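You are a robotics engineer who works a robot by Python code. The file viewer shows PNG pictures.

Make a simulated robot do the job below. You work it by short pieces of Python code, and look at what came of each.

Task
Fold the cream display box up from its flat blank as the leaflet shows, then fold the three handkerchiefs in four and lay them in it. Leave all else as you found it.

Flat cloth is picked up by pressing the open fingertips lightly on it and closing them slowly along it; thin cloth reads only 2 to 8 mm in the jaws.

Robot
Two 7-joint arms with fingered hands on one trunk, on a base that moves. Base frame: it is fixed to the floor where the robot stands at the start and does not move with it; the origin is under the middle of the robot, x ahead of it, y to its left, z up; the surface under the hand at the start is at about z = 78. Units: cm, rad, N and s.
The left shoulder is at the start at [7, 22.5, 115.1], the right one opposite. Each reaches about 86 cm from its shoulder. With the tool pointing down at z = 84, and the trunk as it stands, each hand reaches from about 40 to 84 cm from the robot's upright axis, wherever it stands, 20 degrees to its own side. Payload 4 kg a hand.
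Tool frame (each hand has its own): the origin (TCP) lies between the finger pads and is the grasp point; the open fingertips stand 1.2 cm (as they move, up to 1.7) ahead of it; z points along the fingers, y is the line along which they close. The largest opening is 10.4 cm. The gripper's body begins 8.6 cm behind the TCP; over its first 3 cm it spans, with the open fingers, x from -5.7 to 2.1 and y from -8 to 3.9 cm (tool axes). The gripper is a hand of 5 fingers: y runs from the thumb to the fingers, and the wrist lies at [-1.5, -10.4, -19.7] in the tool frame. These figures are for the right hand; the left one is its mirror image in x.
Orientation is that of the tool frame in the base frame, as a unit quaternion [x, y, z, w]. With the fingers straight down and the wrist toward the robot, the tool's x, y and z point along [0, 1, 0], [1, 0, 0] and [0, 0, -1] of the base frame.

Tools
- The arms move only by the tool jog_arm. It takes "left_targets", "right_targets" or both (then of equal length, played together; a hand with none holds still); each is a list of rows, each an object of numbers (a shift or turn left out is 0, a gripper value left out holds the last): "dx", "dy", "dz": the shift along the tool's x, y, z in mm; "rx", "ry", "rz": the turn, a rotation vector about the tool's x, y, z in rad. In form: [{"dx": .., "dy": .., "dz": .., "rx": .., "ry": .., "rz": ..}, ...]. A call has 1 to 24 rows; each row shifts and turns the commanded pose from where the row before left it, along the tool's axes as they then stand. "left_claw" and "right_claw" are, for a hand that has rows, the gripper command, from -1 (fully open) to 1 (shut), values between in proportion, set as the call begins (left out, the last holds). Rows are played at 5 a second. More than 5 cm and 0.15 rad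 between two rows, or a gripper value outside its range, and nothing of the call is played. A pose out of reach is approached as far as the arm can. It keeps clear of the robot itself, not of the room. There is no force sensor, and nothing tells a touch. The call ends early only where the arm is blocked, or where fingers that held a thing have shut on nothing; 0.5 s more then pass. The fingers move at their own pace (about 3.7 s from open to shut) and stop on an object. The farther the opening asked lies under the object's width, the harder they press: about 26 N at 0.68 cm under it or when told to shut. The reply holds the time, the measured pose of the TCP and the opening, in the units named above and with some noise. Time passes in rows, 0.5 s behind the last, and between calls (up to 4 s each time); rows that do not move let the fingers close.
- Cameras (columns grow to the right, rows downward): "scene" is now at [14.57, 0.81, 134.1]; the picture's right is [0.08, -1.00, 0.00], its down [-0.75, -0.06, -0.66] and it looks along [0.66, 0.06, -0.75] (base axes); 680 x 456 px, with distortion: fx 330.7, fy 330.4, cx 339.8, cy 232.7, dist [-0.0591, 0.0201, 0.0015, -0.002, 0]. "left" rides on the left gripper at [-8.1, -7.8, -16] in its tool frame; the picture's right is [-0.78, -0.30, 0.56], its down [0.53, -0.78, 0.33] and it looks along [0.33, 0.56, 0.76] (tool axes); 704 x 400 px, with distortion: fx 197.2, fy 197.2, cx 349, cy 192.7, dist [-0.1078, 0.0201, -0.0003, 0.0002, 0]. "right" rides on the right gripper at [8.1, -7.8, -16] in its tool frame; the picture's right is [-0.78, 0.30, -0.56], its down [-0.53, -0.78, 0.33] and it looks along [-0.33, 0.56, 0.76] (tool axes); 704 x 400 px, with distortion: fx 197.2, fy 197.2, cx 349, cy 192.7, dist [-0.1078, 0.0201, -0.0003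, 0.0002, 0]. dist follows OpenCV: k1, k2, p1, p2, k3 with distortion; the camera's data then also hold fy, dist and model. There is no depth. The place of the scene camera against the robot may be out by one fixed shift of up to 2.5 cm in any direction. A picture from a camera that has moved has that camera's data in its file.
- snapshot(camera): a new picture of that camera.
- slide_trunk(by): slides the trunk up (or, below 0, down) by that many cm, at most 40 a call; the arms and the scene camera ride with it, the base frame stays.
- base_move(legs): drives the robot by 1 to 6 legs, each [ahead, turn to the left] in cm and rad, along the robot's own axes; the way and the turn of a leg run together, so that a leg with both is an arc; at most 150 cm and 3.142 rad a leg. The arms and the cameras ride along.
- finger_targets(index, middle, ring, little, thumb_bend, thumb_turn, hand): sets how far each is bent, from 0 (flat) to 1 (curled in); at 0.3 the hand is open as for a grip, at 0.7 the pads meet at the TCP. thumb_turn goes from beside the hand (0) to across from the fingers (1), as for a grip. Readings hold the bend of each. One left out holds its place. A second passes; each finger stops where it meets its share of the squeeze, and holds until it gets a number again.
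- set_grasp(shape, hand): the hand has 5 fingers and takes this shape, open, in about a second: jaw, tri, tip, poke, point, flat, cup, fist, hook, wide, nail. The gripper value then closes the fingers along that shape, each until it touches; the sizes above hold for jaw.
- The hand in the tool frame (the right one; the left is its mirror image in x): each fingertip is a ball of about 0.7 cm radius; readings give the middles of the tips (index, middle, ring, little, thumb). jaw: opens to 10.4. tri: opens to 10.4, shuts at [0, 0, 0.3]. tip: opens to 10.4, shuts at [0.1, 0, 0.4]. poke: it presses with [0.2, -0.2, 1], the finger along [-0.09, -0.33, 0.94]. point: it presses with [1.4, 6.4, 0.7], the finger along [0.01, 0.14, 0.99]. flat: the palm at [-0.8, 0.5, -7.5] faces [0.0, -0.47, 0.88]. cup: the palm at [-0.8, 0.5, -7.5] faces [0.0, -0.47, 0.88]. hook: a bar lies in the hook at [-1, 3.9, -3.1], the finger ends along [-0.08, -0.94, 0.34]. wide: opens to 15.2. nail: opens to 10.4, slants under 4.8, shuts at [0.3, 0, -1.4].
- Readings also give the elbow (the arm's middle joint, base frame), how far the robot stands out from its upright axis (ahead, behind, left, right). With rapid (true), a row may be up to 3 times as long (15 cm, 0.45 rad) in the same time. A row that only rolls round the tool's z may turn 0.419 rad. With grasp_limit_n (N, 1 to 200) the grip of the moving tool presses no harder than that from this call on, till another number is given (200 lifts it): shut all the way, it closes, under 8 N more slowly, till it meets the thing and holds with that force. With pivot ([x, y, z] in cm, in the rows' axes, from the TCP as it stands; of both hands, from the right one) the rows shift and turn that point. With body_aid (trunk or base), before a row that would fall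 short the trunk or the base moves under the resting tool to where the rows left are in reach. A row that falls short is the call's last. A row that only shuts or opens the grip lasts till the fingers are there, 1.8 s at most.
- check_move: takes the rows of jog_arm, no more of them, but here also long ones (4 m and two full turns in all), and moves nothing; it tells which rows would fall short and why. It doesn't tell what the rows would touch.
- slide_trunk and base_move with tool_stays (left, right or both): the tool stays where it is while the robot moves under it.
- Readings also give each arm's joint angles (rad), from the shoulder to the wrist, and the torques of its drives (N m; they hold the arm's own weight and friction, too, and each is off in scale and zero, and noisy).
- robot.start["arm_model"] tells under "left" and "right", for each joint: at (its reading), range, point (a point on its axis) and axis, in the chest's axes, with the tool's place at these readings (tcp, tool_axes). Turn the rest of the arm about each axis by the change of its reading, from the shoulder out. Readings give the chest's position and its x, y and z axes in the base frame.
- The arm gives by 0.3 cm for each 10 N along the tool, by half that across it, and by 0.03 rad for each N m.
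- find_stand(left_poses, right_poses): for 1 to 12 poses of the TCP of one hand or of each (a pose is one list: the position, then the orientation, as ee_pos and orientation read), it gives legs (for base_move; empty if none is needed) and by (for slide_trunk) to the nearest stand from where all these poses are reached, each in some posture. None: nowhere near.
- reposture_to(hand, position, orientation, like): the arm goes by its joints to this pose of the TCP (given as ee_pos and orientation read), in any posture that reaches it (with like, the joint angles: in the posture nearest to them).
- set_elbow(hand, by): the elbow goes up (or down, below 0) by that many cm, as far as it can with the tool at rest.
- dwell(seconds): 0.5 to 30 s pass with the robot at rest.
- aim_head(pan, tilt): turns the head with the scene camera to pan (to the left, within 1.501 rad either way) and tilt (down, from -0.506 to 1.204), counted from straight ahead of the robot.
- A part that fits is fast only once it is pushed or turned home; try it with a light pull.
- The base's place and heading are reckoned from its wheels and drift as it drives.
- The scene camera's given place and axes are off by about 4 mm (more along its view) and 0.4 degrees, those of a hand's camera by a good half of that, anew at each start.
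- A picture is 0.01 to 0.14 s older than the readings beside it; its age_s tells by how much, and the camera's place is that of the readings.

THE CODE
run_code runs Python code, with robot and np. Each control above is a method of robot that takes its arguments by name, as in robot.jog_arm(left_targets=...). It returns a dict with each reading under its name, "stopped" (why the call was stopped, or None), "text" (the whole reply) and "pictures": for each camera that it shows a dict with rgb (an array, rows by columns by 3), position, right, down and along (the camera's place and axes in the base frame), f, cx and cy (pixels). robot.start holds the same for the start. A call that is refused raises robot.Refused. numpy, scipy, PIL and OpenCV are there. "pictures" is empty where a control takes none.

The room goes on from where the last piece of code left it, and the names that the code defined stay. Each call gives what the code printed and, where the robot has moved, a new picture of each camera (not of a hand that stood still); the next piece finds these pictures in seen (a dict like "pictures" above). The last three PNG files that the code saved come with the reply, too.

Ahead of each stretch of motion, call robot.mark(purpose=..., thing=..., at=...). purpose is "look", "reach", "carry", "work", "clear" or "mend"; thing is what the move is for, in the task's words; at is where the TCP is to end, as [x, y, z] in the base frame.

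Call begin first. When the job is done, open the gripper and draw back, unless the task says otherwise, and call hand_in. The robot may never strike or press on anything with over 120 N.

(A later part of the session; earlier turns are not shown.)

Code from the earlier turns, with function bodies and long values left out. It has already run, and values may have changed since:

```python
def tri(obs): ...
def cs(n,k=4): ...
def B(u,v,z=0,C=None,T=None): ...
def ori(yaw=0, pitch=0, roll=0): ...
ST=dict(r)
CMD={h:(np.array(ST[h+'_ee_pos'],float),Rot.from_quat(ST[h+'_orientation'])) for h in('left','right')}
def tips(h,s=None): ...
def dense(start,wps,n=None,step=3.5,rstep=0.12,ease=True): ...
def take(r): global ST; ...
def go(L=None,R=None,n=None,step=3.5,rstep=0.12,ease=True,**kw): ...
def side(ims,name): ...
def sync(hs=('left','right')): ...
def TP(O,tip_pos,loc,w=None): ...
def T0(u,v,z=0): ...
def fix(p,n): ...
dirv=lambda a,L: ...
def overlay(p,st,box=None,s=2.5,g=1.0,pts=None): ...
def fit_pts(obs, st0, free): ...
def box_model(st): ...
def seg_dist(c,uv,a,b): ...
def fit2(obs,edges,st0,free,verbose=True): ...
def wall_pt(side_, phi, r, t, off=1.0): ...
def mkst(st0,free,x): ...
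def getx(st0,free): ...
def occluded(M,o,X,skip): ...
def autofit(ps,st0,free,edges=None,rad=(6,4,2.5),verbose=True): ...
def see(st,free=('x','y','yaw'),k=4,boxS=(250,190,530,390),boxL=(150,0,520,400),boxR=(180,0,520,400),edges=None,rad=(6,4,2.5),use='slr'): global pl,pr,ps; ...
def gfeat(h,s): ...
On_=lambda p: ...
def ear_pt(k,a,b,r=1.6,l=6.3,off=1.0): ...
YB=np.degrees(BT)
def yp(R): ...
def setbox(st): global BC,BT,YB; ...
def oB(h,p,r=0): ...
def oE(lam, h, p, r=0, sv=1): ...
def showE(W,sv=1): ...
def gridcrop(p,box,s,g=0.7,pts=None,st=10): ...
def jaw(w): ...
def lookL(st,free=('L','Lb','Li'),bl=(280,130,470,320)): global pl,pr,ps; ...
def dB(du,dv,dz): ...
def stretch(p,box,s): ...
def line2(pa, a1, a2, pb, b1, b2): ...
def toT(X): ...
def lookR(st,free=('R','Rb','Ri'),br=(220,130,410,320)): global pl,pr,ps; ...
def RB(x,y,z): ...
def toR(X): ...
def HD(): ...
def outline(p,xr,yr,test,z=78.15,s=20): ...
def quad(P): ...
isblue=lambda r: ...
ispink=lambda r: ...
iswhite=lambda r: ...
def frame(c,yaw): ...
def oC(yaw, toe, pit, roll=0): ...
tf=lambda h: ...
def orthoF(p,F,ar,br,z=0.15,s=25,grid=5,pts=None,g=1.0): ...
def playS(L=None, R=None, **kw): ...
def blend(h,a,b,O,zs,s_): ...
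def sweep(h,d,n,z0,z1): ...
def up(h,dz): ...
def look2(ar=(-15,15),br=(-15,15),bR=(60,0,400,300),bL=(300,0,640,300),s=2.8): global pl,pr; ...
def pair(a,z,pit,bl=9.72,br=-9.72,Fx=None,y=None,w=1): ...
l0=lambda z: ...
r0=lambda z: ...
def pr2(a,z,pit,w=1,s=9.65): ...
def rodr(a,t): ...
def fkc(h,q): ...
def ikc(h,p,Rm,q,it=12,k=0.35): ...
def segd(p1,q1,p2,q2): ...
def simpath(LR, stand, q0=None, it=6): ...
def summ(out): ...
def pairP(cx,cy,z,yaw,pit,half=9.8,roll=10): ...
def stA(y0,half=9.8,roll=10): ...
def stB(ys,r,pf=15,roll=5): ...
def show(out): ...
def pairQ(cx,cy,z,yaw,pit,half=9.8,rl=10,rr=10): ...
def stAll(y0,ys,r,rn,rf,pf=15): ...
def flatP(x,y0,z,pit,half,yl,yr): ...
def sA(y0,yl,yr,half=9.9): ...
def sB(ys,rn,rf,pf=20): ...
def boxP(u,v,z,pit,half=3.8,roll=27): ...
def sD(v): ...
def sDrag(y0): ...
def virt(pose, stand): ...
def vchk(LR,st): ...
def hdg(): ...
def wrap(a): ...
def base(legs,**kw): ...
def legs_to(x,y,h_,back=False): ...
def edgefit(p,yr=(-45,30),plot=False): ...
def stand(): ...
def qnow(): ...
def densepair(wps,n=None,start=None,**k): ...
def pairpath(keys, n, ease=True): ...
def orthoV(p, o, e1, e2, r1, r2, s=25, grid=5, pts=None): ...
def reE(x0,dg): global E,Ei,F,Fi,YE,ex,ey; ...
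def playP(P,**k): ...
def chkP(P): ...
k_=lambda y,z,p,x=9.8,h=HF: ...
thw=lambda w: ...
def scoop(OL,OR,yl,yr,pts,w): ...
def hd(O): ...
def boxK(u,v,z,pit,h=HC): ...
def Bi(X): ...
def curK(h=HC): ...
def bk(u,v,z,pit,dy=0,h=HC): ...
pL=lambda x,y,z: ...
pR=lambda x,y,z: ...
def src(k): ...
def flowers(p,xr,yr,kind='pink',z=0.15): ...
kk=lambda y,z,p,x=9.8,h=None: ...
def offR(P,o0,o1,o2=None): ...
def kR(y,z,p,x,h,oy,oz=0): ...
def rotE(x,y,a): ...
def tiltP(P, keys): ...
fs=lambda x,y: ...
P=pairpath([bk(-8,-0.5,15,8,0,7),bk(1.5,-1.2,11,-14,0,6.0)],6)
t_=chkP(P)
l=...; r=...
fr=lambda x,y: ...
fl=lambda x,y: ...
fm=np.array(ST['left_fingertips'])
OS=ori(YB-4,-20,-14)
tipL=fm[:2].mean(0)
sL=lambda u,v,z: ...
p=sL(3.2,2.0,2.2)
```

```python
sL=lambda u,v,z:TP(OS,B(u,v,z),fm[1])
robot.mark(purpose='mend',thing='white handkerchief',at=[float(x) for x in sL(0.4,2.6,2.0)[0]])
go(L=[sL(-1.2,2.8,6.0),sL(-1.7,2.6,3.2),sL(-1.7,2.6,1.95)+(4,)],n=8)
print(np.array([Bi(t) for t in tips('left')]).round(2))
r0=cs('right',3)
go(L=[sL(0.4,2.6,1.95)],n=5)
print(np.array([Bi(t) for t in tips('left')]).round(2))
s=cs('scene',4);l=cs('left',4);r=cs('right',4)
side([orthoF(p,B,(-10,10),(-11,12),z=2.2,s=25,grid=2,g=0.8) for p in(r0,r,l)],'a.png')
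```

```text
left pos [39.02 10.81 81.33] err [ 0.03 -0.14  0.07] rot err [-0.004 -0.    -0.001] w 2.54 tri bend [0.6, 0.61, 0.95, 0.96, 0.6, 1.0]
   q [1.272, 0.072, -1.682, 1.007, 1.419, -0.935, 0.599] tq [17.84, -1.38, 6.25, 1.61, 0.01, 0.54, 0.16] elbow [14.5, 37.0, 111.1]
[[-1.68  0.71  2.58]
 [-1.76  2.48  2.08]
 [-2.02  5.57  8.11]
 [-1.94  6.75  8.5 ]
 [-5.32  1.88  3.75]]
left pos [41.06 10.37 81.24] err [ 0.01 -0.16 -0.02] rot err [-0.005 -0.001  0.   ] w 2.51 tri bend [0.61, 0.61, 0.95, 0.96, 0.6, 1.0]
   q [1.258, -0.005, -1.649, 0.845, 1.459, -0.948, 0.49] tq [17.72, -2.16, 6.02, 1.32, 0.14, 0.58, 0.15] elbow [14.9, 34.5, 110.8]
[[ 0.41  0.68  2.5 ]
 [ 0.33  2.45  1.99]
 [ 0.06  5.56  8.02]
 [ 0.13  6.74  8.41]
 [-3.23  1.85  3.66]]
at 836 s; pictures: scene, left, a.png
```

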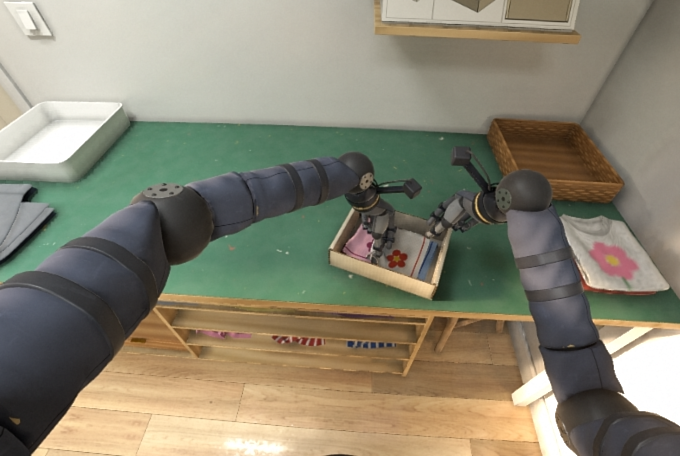

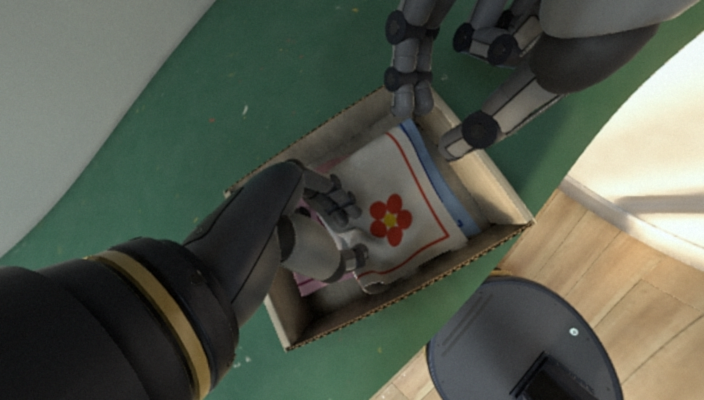

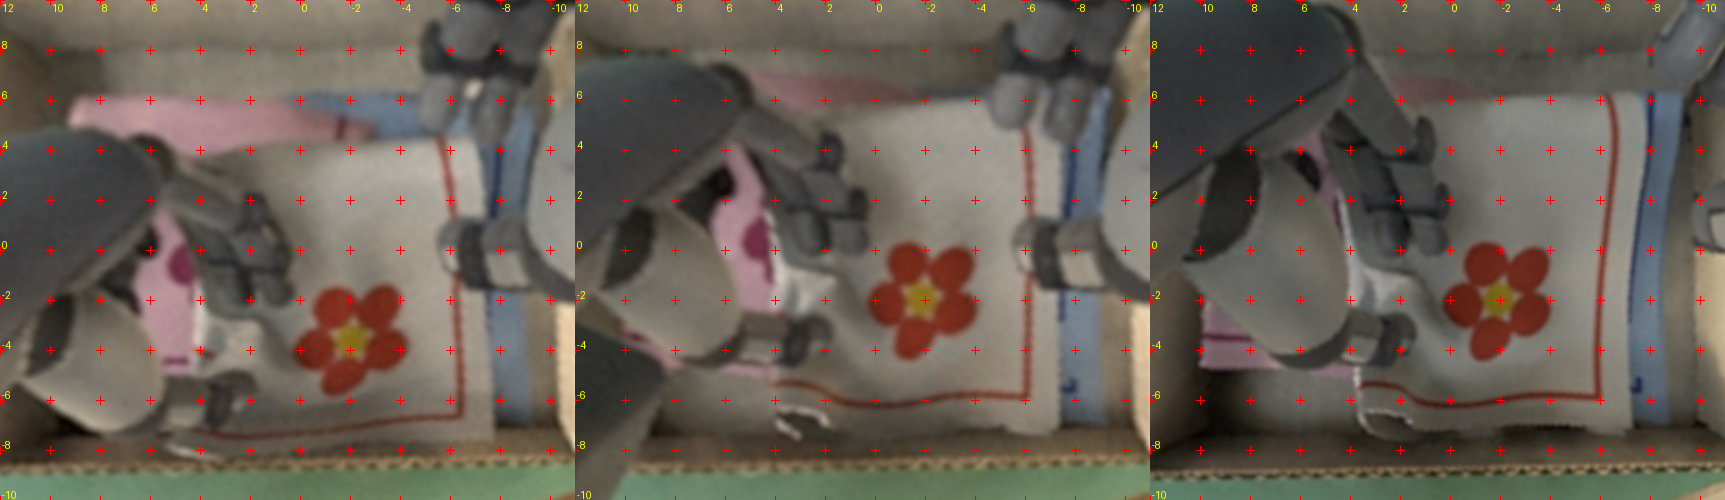

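```python
OP=ori(YB-6,0,-18)
robot.mark(purpose='mend',thing='white handkerchief',at=[float(x) for x in B(-3,5,3)])
go(L=[sL(0.4,2.7,4.5),(B(-2.5,6.5,9.5),OP)],n=6,quiet=True)
r_=take(robot.set_grasp(shape='poke',hand='left')); sync()
print(ST['left_fingertips'],ST['left_bend'])
s=cs('scene',6);l=cs('left',6);r=cs('right',6)
print(Bi(l['position']),Bi(r['position']))
side([orthoF(p,B,(-10,10),(-11,12),z=2.2,s=25,grid=2,g=0.8) for p in(s,r,l)],'a.png')
side([gridcrop(r,(200,170,380,330),5,0.8,st=10),gridcrop(l,(310,140,490,300),5,0.7,st=10)],'b.png')
```

```text
[[-0.21, 0.61, 0.49], [0.94, -0.31, -4.18], [2.51, -0.69, -5.26], [3.68, -0.78, -5.41], [-1.1, 0.19, -3.95]] [0.67, 0.9, 0.93, 0.91, 1.0, 0.93]
[-10.2616319    4.23677903  27.01131145] [-1.89757574 -8.03120082 30.49654086]
at 839 s; pictures: scene, left, a.png, b.png
```

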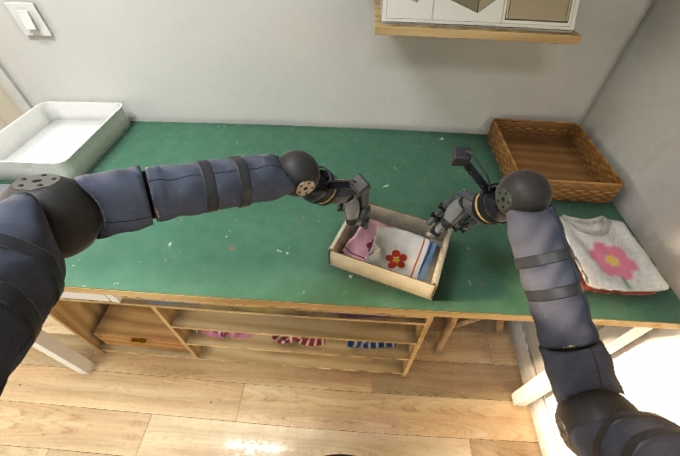

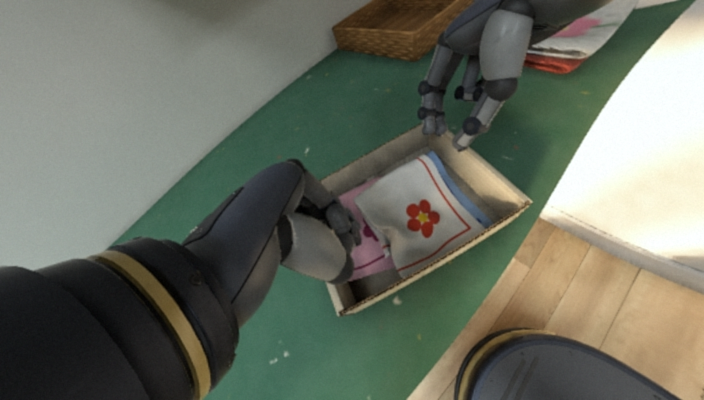

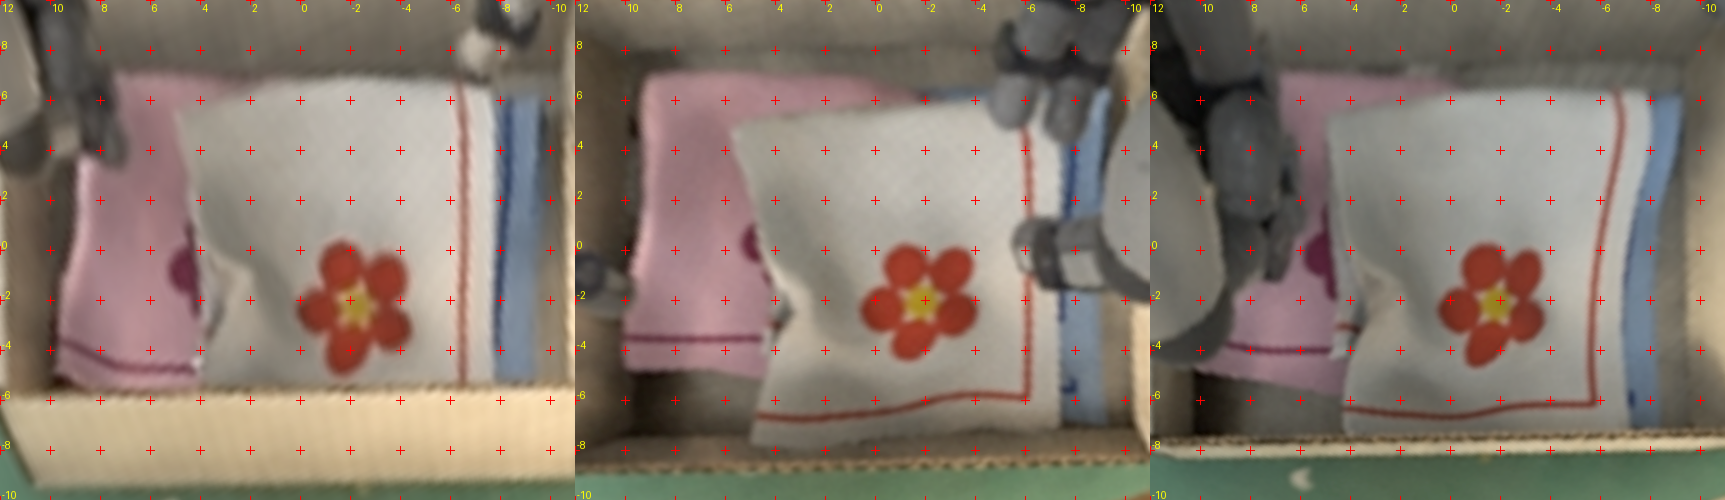

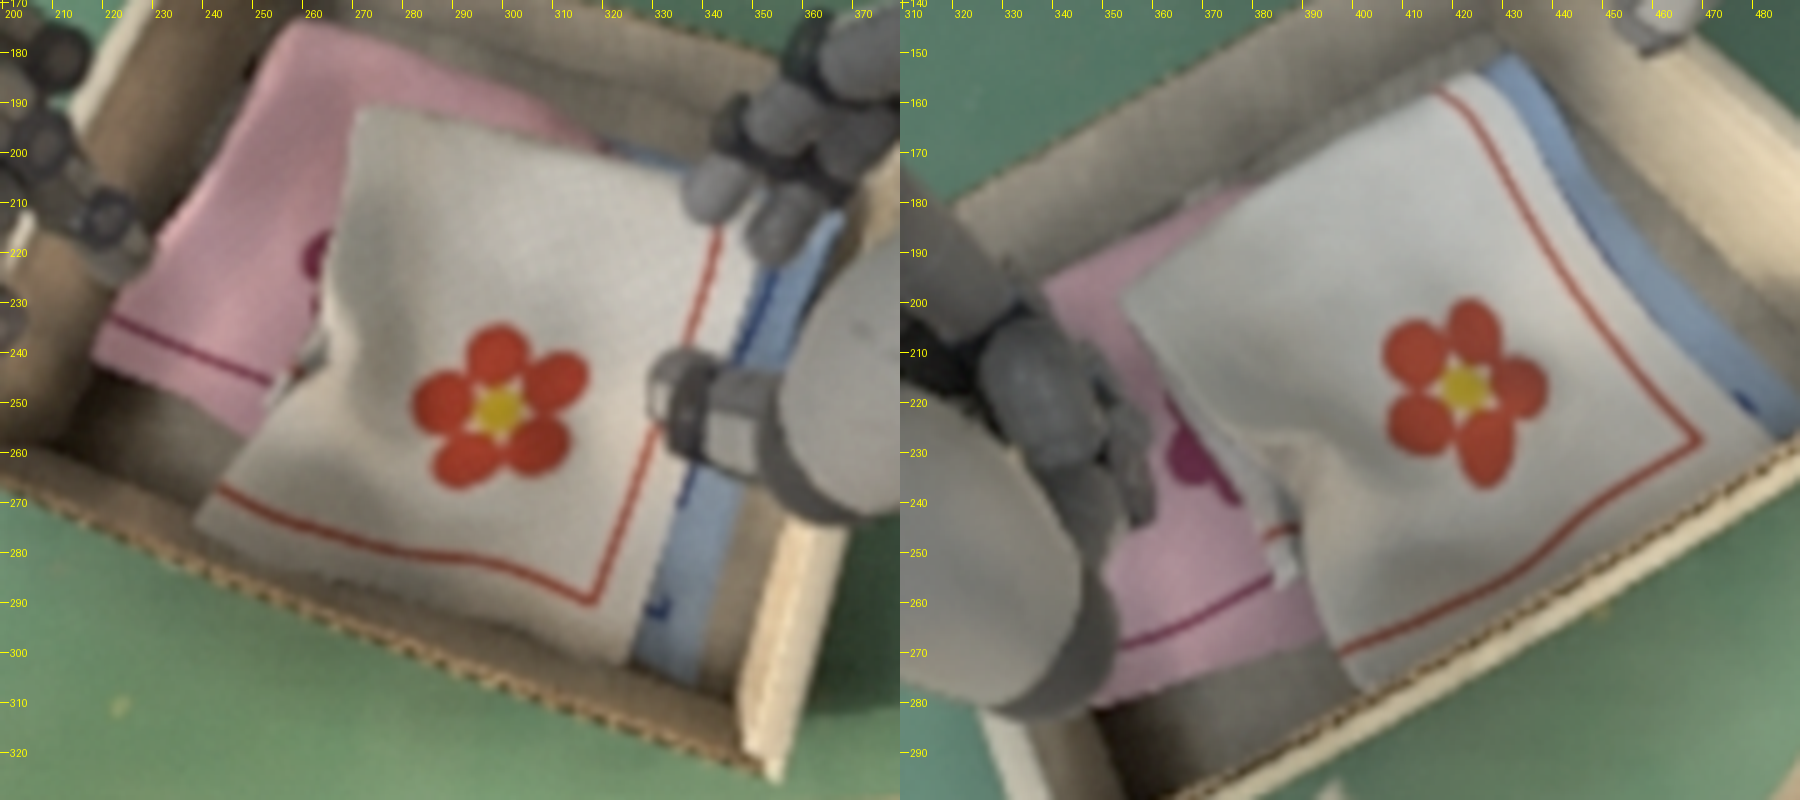

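```python
fr=lambda x,y:(200+x/5-.5,170+y/5-.5); fl=lambda x,y:(310+(x-900)/5-.5,140+y/5-.5)
for nm,a,b in [('low corner',(268,412),(1281,588)),('low line end',(291,355),(1263,540)),('pink line end',(272,385),(1272,577)),('top line closed',(216,487),(1340,654)),('top open line',(592,603),(1702,440)),('flower',(498,410),(1464,389)),('fold closed',(358,108),(1120,297)),('kink',(330,362),(1297,480)),('pink NL',(90,357),(1085,720)),('pink line',(110,316),(1075,660))]:
    X,e=tri([(r,fr(*a)),(l,fl(*b))]); print(nm,Bi(X).round(2),e)
side([gridcrop(r,(235,220,290,275),14,0.8,st=5),gridcrop(l,(360,215,415,270),14,0.7,st=5)],'b.png')
```

```text
low corner [-4.27  4.66  1.51] [array([-0.2, -0.8]), array([0.9, 0.4])]
low line end [-2.75  4.62  1.41] [array([0.2, 0.8]), array([-0.8, -0.4])]
pink line end [-3.71  4.85  1.29] [array([0.1, 0.6]), array([-0.6, -0.3])]
top line closed [-6.5   4.25  3.3 ] [array([0.1, 0.4]), array([-0.4, -0.2])]
top open line [-6.04 -6.05  1.58] [array([0.1, 0.4]), array([-0.4, -0.2])]
flower [-2.1  -1.84  2.1 ] [array([0.1, 0.4]), array([-0.4, -0.2])]
fold closed [4.33 4.86 3.91] [array([0.3, 0.7]), array([-0.7, -0.3])]
kink [-2.37  3.03  2.75] [array([-0.1, -0.5]), array([0.5, 0.2])]
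pink NL [-4.81 10.68  1.2 ] [array([-0.2, -0.5]), array([0.6, 0.3])]
pink line [-3.49 10.19  1.95] [array([-0.1, -0.2]), array([0.2, 0.1])]
at 839 s; pictures: b.png
```

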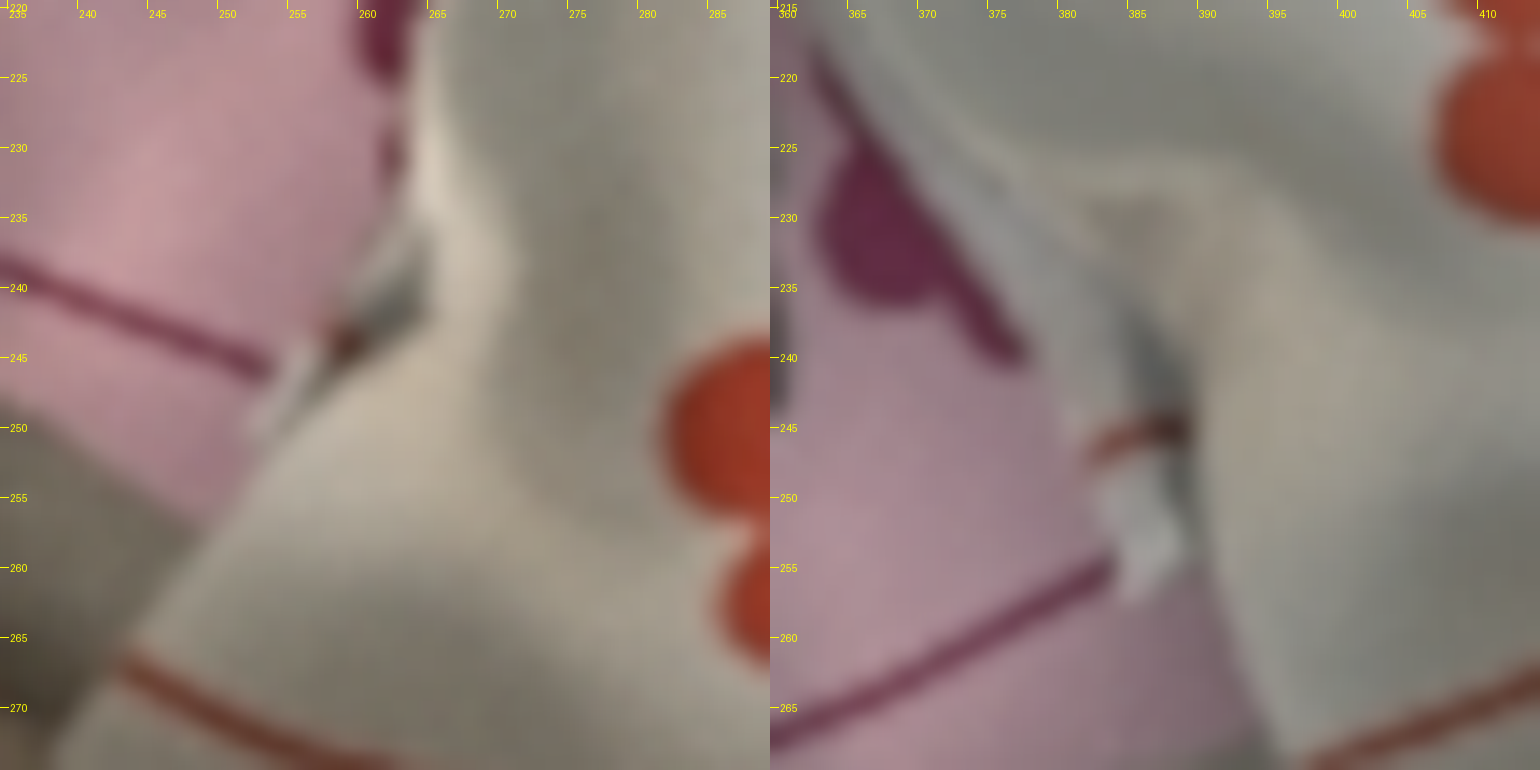

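```python
tL_=np.array(ST['left_fingertips'][0]); tR_=tL_*[-1,1,1]
OP=ori(YB-6,5,-11); OQ=ori(YB,-15,22)
iL=lambda u,v,z:TP(OP,B(u,v,z),tL_); iR=lambda u,v,z:TP(OQ,B(u,v,z),tR_)
P=densepair([(iL(-2.6,4.9,4.6),iR(0.3,-1.5,8.5)),(iL(-2.6,4.55,2.9)+(2,),iR(-0.2,0.8,6)+(2,)),(iL(-2.6,4.15,2.3)+(3,),iR(-0.5,1.7,4.8)+(3,)),(iL(-2.6,4.1,1.55)+(4,),iR(-0.5,2.0,4.0)+(4,))],11)
P2=[(iL(-2.6,4.1,1.55),p) for p in dense(iR(-0.5,2.0,4.0),[iR(-0.5,2.1,2.6),iR(-0.5,2.1,1.95)+(4,)],4)+dense(iR(-0.5,2.1,1.95),[iR(1.6,2.1,1.97)],5)]
t_=chkP(P+P2); print(t_)
if t_.startswith('every'):
    robot.mark(purpose='mend',thing='white handkerchief',at=[float(x) for x in iR(3.2,2.1,2.0)[0]])
    r_=take(robot.set_grasp(shape='poke',hand='right')); sync(); print(ST['right_fingertips'])
    playP(P)
    print(np.array([Bi(t) for t in tips('left')]).round(2),np.array([Bi(t) for t in tips('right')]).round(2))
    s=cs('scene',4);l=cs('left',4);r=cs('right',4)
    side([orthoF(p,B,(-10,10),(-11,12),z=2.2,s=25,grid=2,g=0.8) for p in(s,r,l)],'a.png')
    side([gridcrop(r,(220,130,420,330),4.4,0.7,st=10),gridcrop(l,(290,120,490,320),4.4,0.7,st=10)],'b.png')
```

```text
every row is in reach
[[0.29, -0.42, 0.14], [-0.93, -0.37, -4.15], [-2.5, -0.66, -5.13], [-3.88, -0.79, -5.44], [1.49, 0.6, -3.67]]
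left pos [39.66 13.41 79.97] err [-0.04  0.03  0.03] rot err [ 0.001  0.004 -0.004] w 0.0 poke bend [0.71, 0.93, 0.95, 0.96, 1.0, 1.0]
   q [1.157, 0.316, -1.686, 1.374, 0.745, -0.607, 0.969] tq [16.21, -1.18, 7.18, 2.47, -0.21, 0.6, 0.13] elbow [10.6, 44.3, 108.0]
right pos [41.32 10.13 82.55] err [ 0.01 -0.02  0.03] rot err [-0.     0.007  0.004] w 0.0 poke bend [0.71, 0.93, 0.95, 0.96, 1.0, 1.0]
   q [0.508, 0.223, -0.496, 1.574, 0.312, -1.424, 1.087] tq [17.09, 0.86, 2.9, 5.59, -0.35, 0.73, -0.22] elbow [11.5, -16.6, 93.7]
[[-3.18  4.29  1.75]
 [-3.85  6.36  6.39]
 [-4.01  8.09  6.81]
 [-3.97  9.41  7.28]
 [-3.89  4.77  6.03]] [[-1.14  1.92  4.37]
 [-0.28 -1.    8.55]
 [-0.53 -2.79  8.85]
 [-0.76 -4.09  8.88]
 [-0.17  0.67  8.48]]
at 843 s; pictures: scene, right, left, a.png, b.png
```

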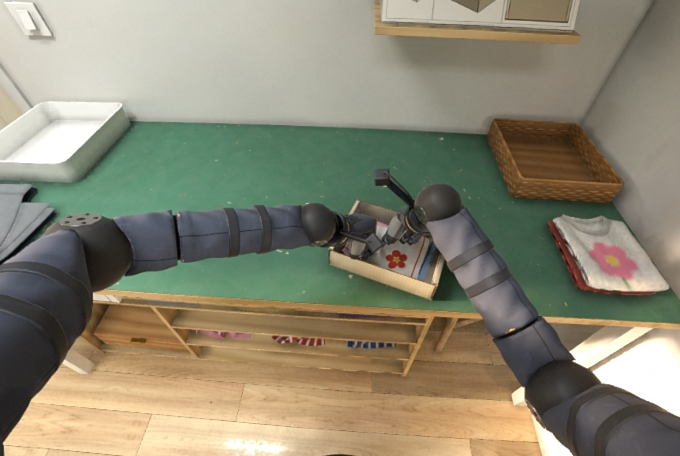

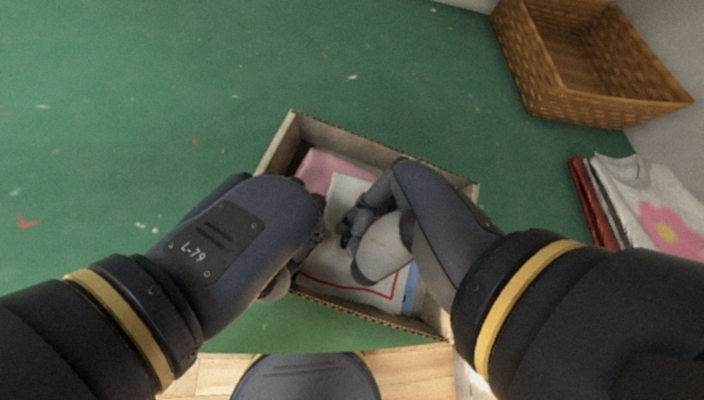

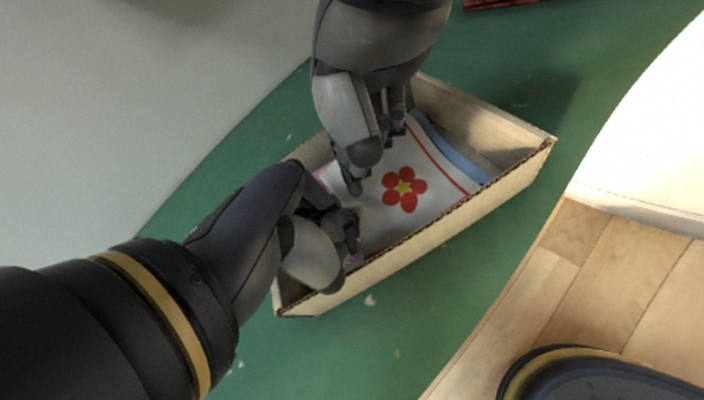

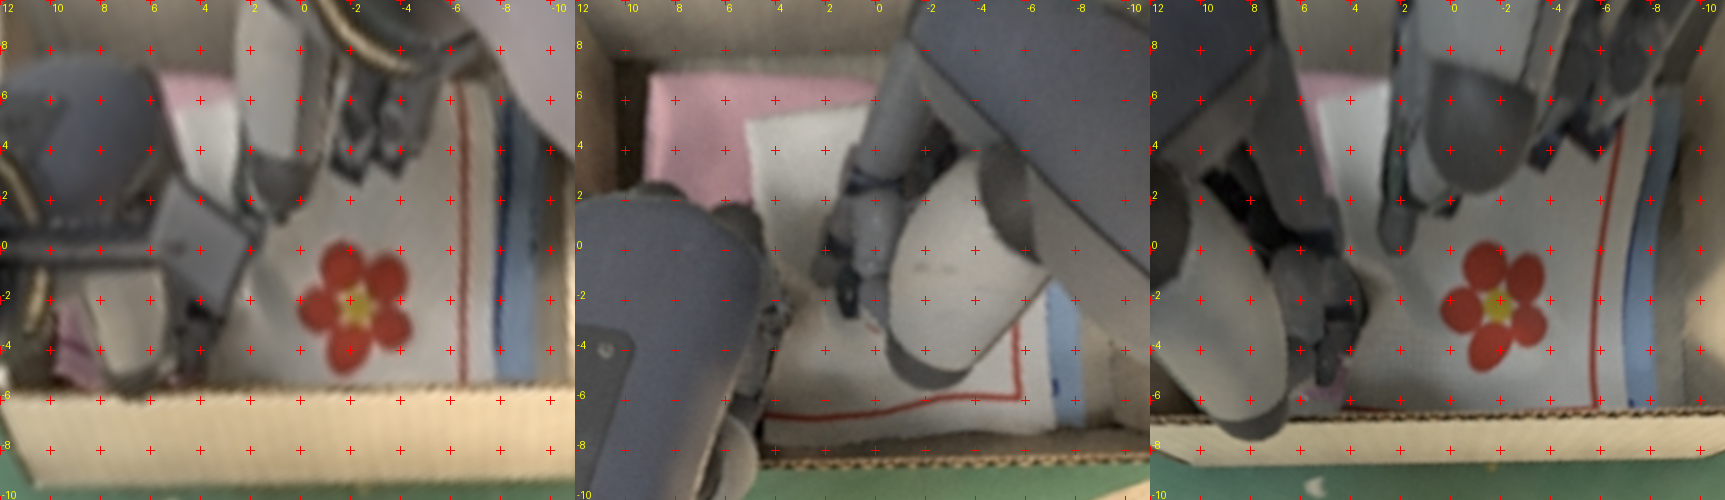

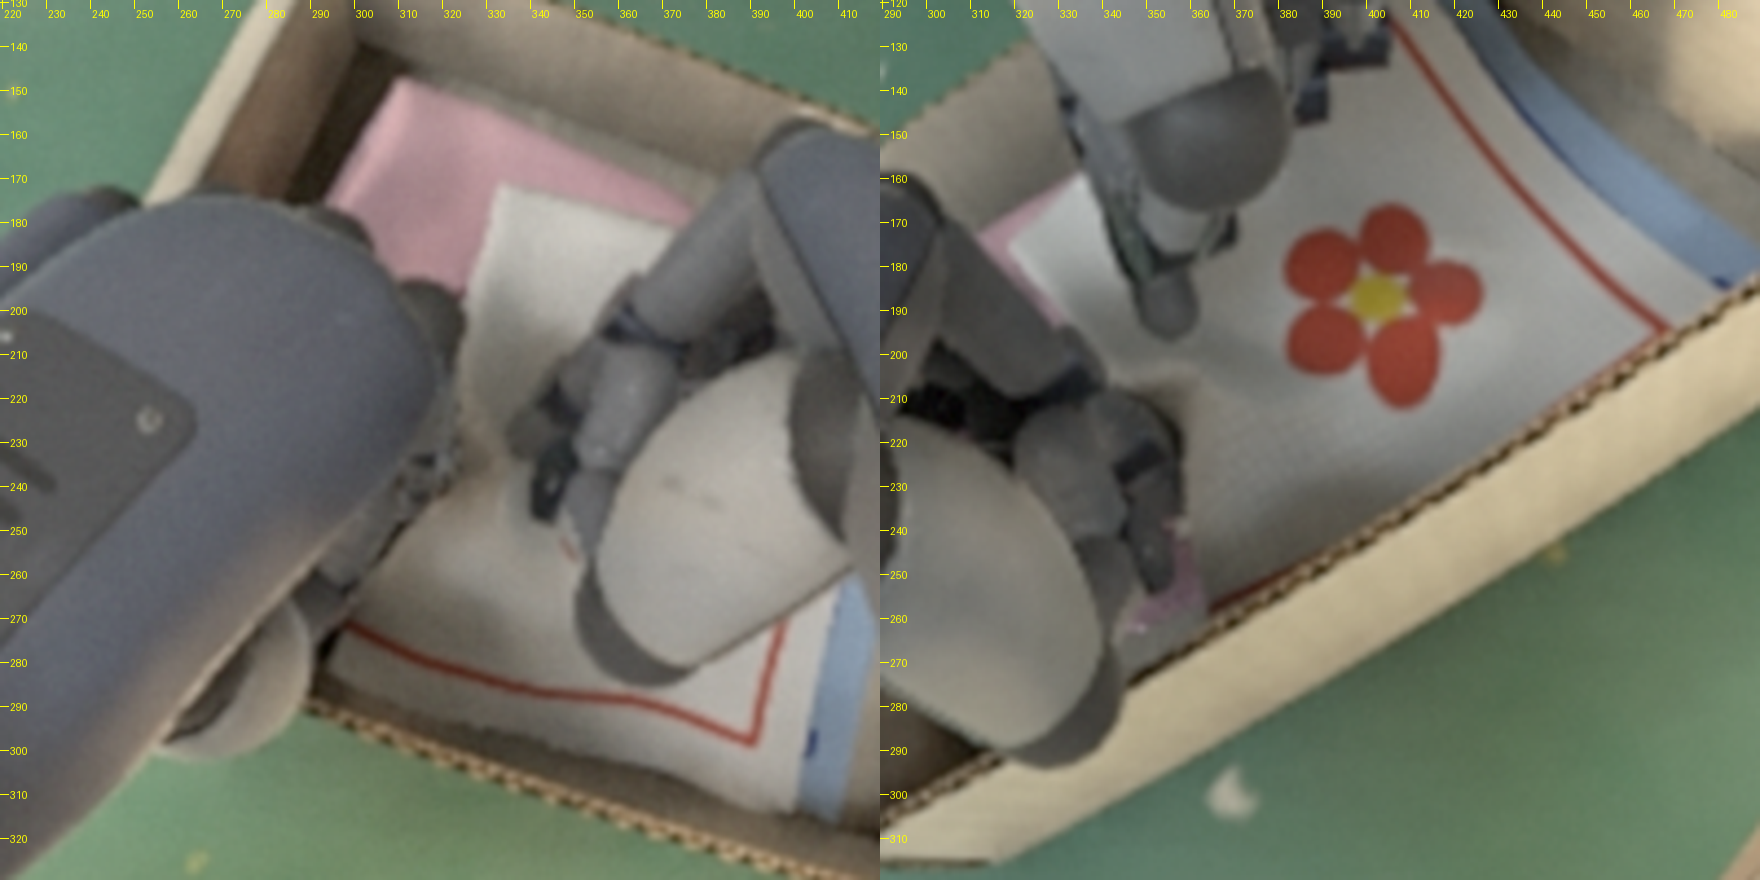

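```python
tL_=np.array(ST['left_fingertips'][0]); tR_=np.array(ST['right_fingertips'][0]); print(tL_,tR_)
pin=iL(-3.1,4.05,1.47)
Rs=dense(CMD['right'],[iR(-0.6,2.05,2.7),iR(-0.6,2.05,1.93)+(4,)],4)+dense(iR(-0.6,2.05,1.93),[iR(1.5,2.05,1.95)],6)
Ls=dense(CMD['left'],[pin],2,ease=False)+[pin]*8
playP(list(zip(Ls,Rs)))
print(np.array([Bi(t) for t in tips('left')]).round(2)[0],np.array([Bi(t) for t in tips('right')]).round(2)[0])
s=cs('scene',4);l=cs('left',4);r=cs('right',4)
side([orthoF(p,B,(-10,10),(-11,12),z=2.2,s=25,grid=2,g=0.8) for p in(s,r,l)],'a.png')
side([gridcrop(r,(220,130,420,350),4.2,0.7,st=10),gridcrop(l,(290,100,490,320),4.2,0.7,st=10)],'b.png')
```

```text
[-0.15  0.08  0.26] [ 0.21 -0.11  0.32]
left pos [39.65 13.2  79.81] err [-0.04  0.04  0.12] rot err [ 0.001  0.007 -0.006] w 0.0 poke bend [0.71, 0.93, 0.95, 0.96, 1.0, 1.0]
   q [1.155, 0.309, -1.686, 1.365, 0.75, -0.607, 0.965] tq [14.28, -0.75, 6.38, 2.61, -0.13, 0.26, 0.09] elbow [10.7, 44.1, 108.0]
right pos [43.89  9.75 80.12] err [-0.04  0.02 -0.01] rot err [0.002 0.007 0.004] w 0.0 poke bend [0.71, 0.93, 0.95, 0.96, 1.0, 1.0]
   q [0.541, 0.209, -0.489, 1.422, 0.325, -1.319, 1.035] tq [18.0, 1.46, 2.74, 5.36, -0.37, 0.71, -0.26] elbow [12.4, -15.9, 94.2]
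[-3.15  4.08  1.59] [1.56 2.03 1.92]
at 845 s; pictures: scene, right, a.png, b.png
```

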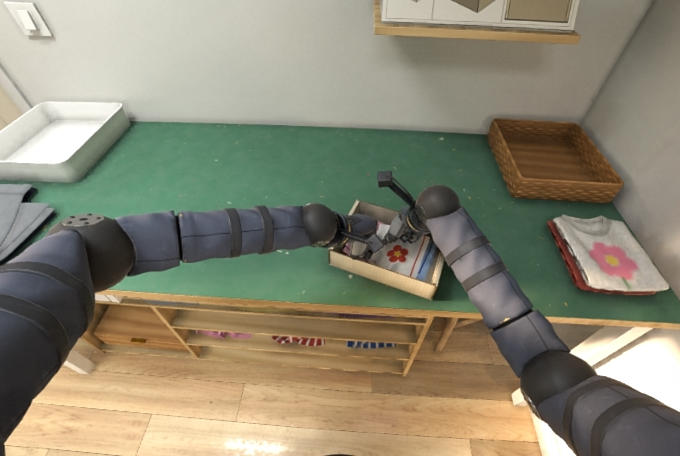

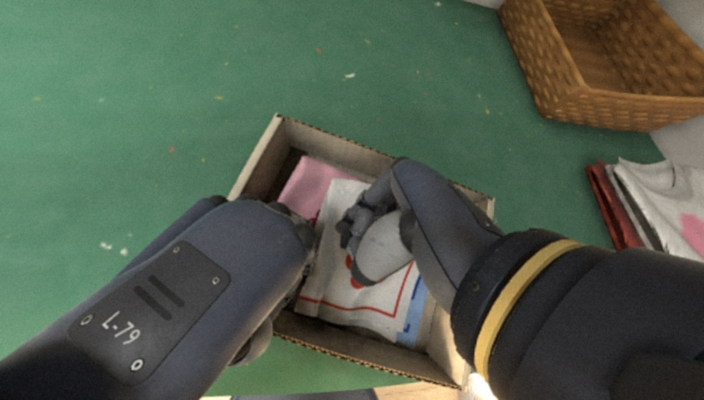

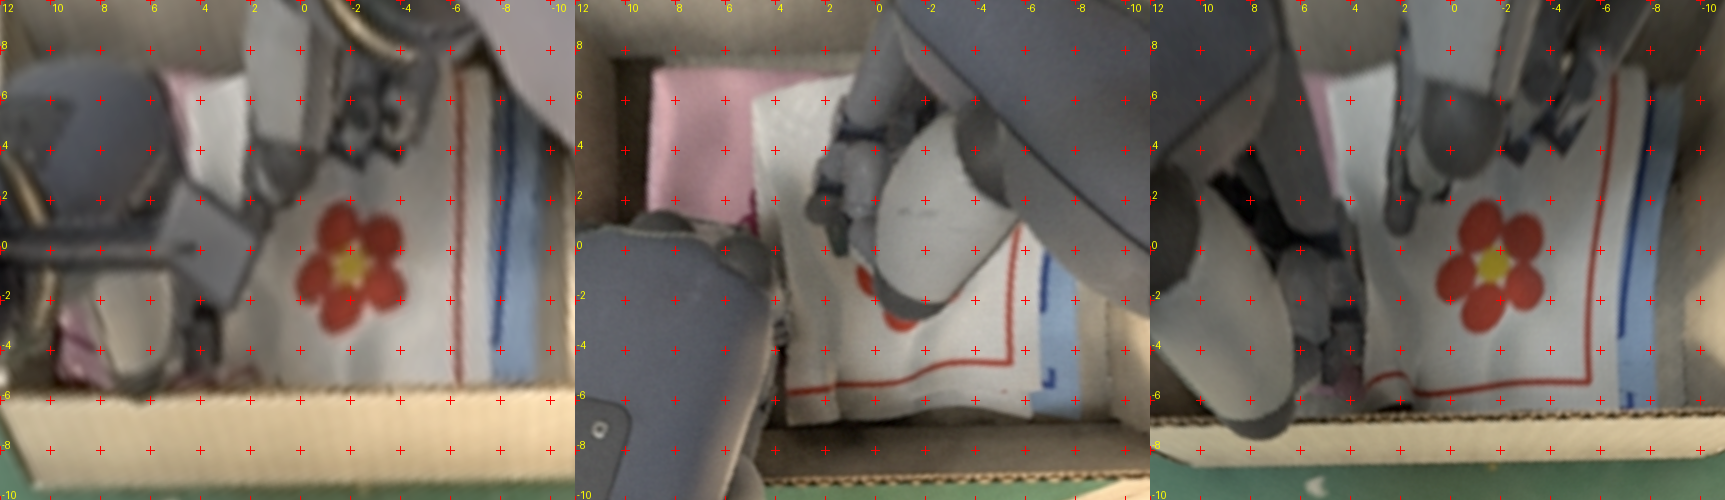

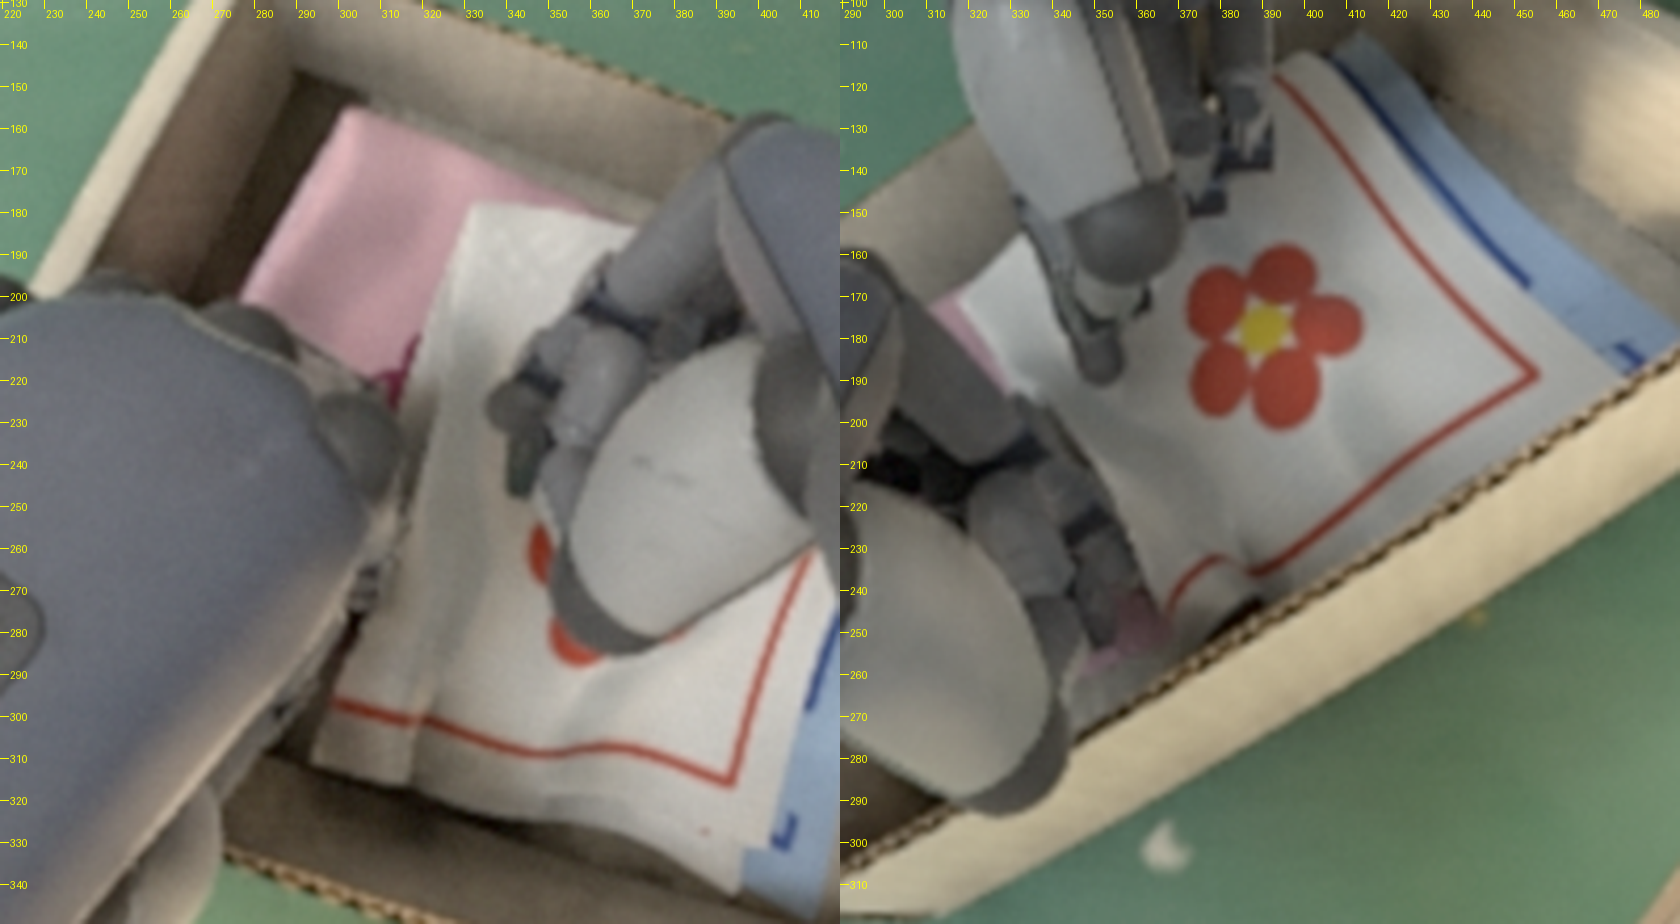

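```python
Rs=dense(CMD['right'],[iR(3.25,2.3,1.97)],5)
go(R=[iR(3.25,2.3,1.97)],n=5,quiet=True)
s=cs('scene',2);l=cs('left',2);r=cs('right',2)
side([orthoF(p,B,(-10,10),(-11,12),z=2.2,s=25,grid=2,g=0.8) for p in(s,r,l)],'b.png')
P=densepair([(iL(-3.1,4.3,2.4),iR(3.1,2.1,4.5)),(iL(-3.0,5.3,5),iR(2.6,0,7.5)),(TP(ori(YB-4,-10,-22),B(-0.5,7.5,11),tL_),TP(ori(YB,-14,27),B(2,-7.5,11),tR_))],9)
t_=chkP(P); print(t_)
if t_.startswith('every'):
    robot.mark(purpose='clear',thing='white handkerchief',at=[float(x) for x in P[-1][1][0]])
    playP(P)
    s=cs('scene',6);l=cs('left',6);r=cs('right',6)
    side([orthoF(p,B,(-10,10),(-11,12),z=2.2,s=25,grid=2,g=0.8) for p in(s,r,l)],'a.png')
    side([gridcrop(r,(190,165,380,335),4.7,0.8,st=10),gridcrop(l,(335,150,525,320),4.7,0.7,st=10)],'c.png')
```

```text
every row is in reach
left pos [42.95 16.08 89.2 ] err [-0.03  0.03  0.  ] rot err [ 0.001  0.005 -0.001] w 0.0 poke bend [0.71, 0.93, 0.95, 0.96, 1.0, 1.0]
   q [1.346, 0.276, -1.588, 1.131, 1.546, -0.841, 0.482] tq [18.27, 0.02, 7.37, 2.07, 0.13, 0.8, 0.07] elbow [13.1, 43.6, 113.9]
right pos [42.48  0.27 89.11] err [-0.03  0.01 -0.05] rot err [-0.001  0.003 -0.001] w 0.0 poke bend [0.71, 0.93, 0.95, 0.96, 1.0, 1.0]
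   q [0.464, 0.442, -0.304, 1.772, 0.548, -1.48, 1.019] tq [16.83, 4.71, 3.5, 5.02, -0.33, 0.65, -0.21] elbow [10.9, -24.1, 95.1]
at 849 s; pictures: scene, right, left, b.png, a.png, c.png
```

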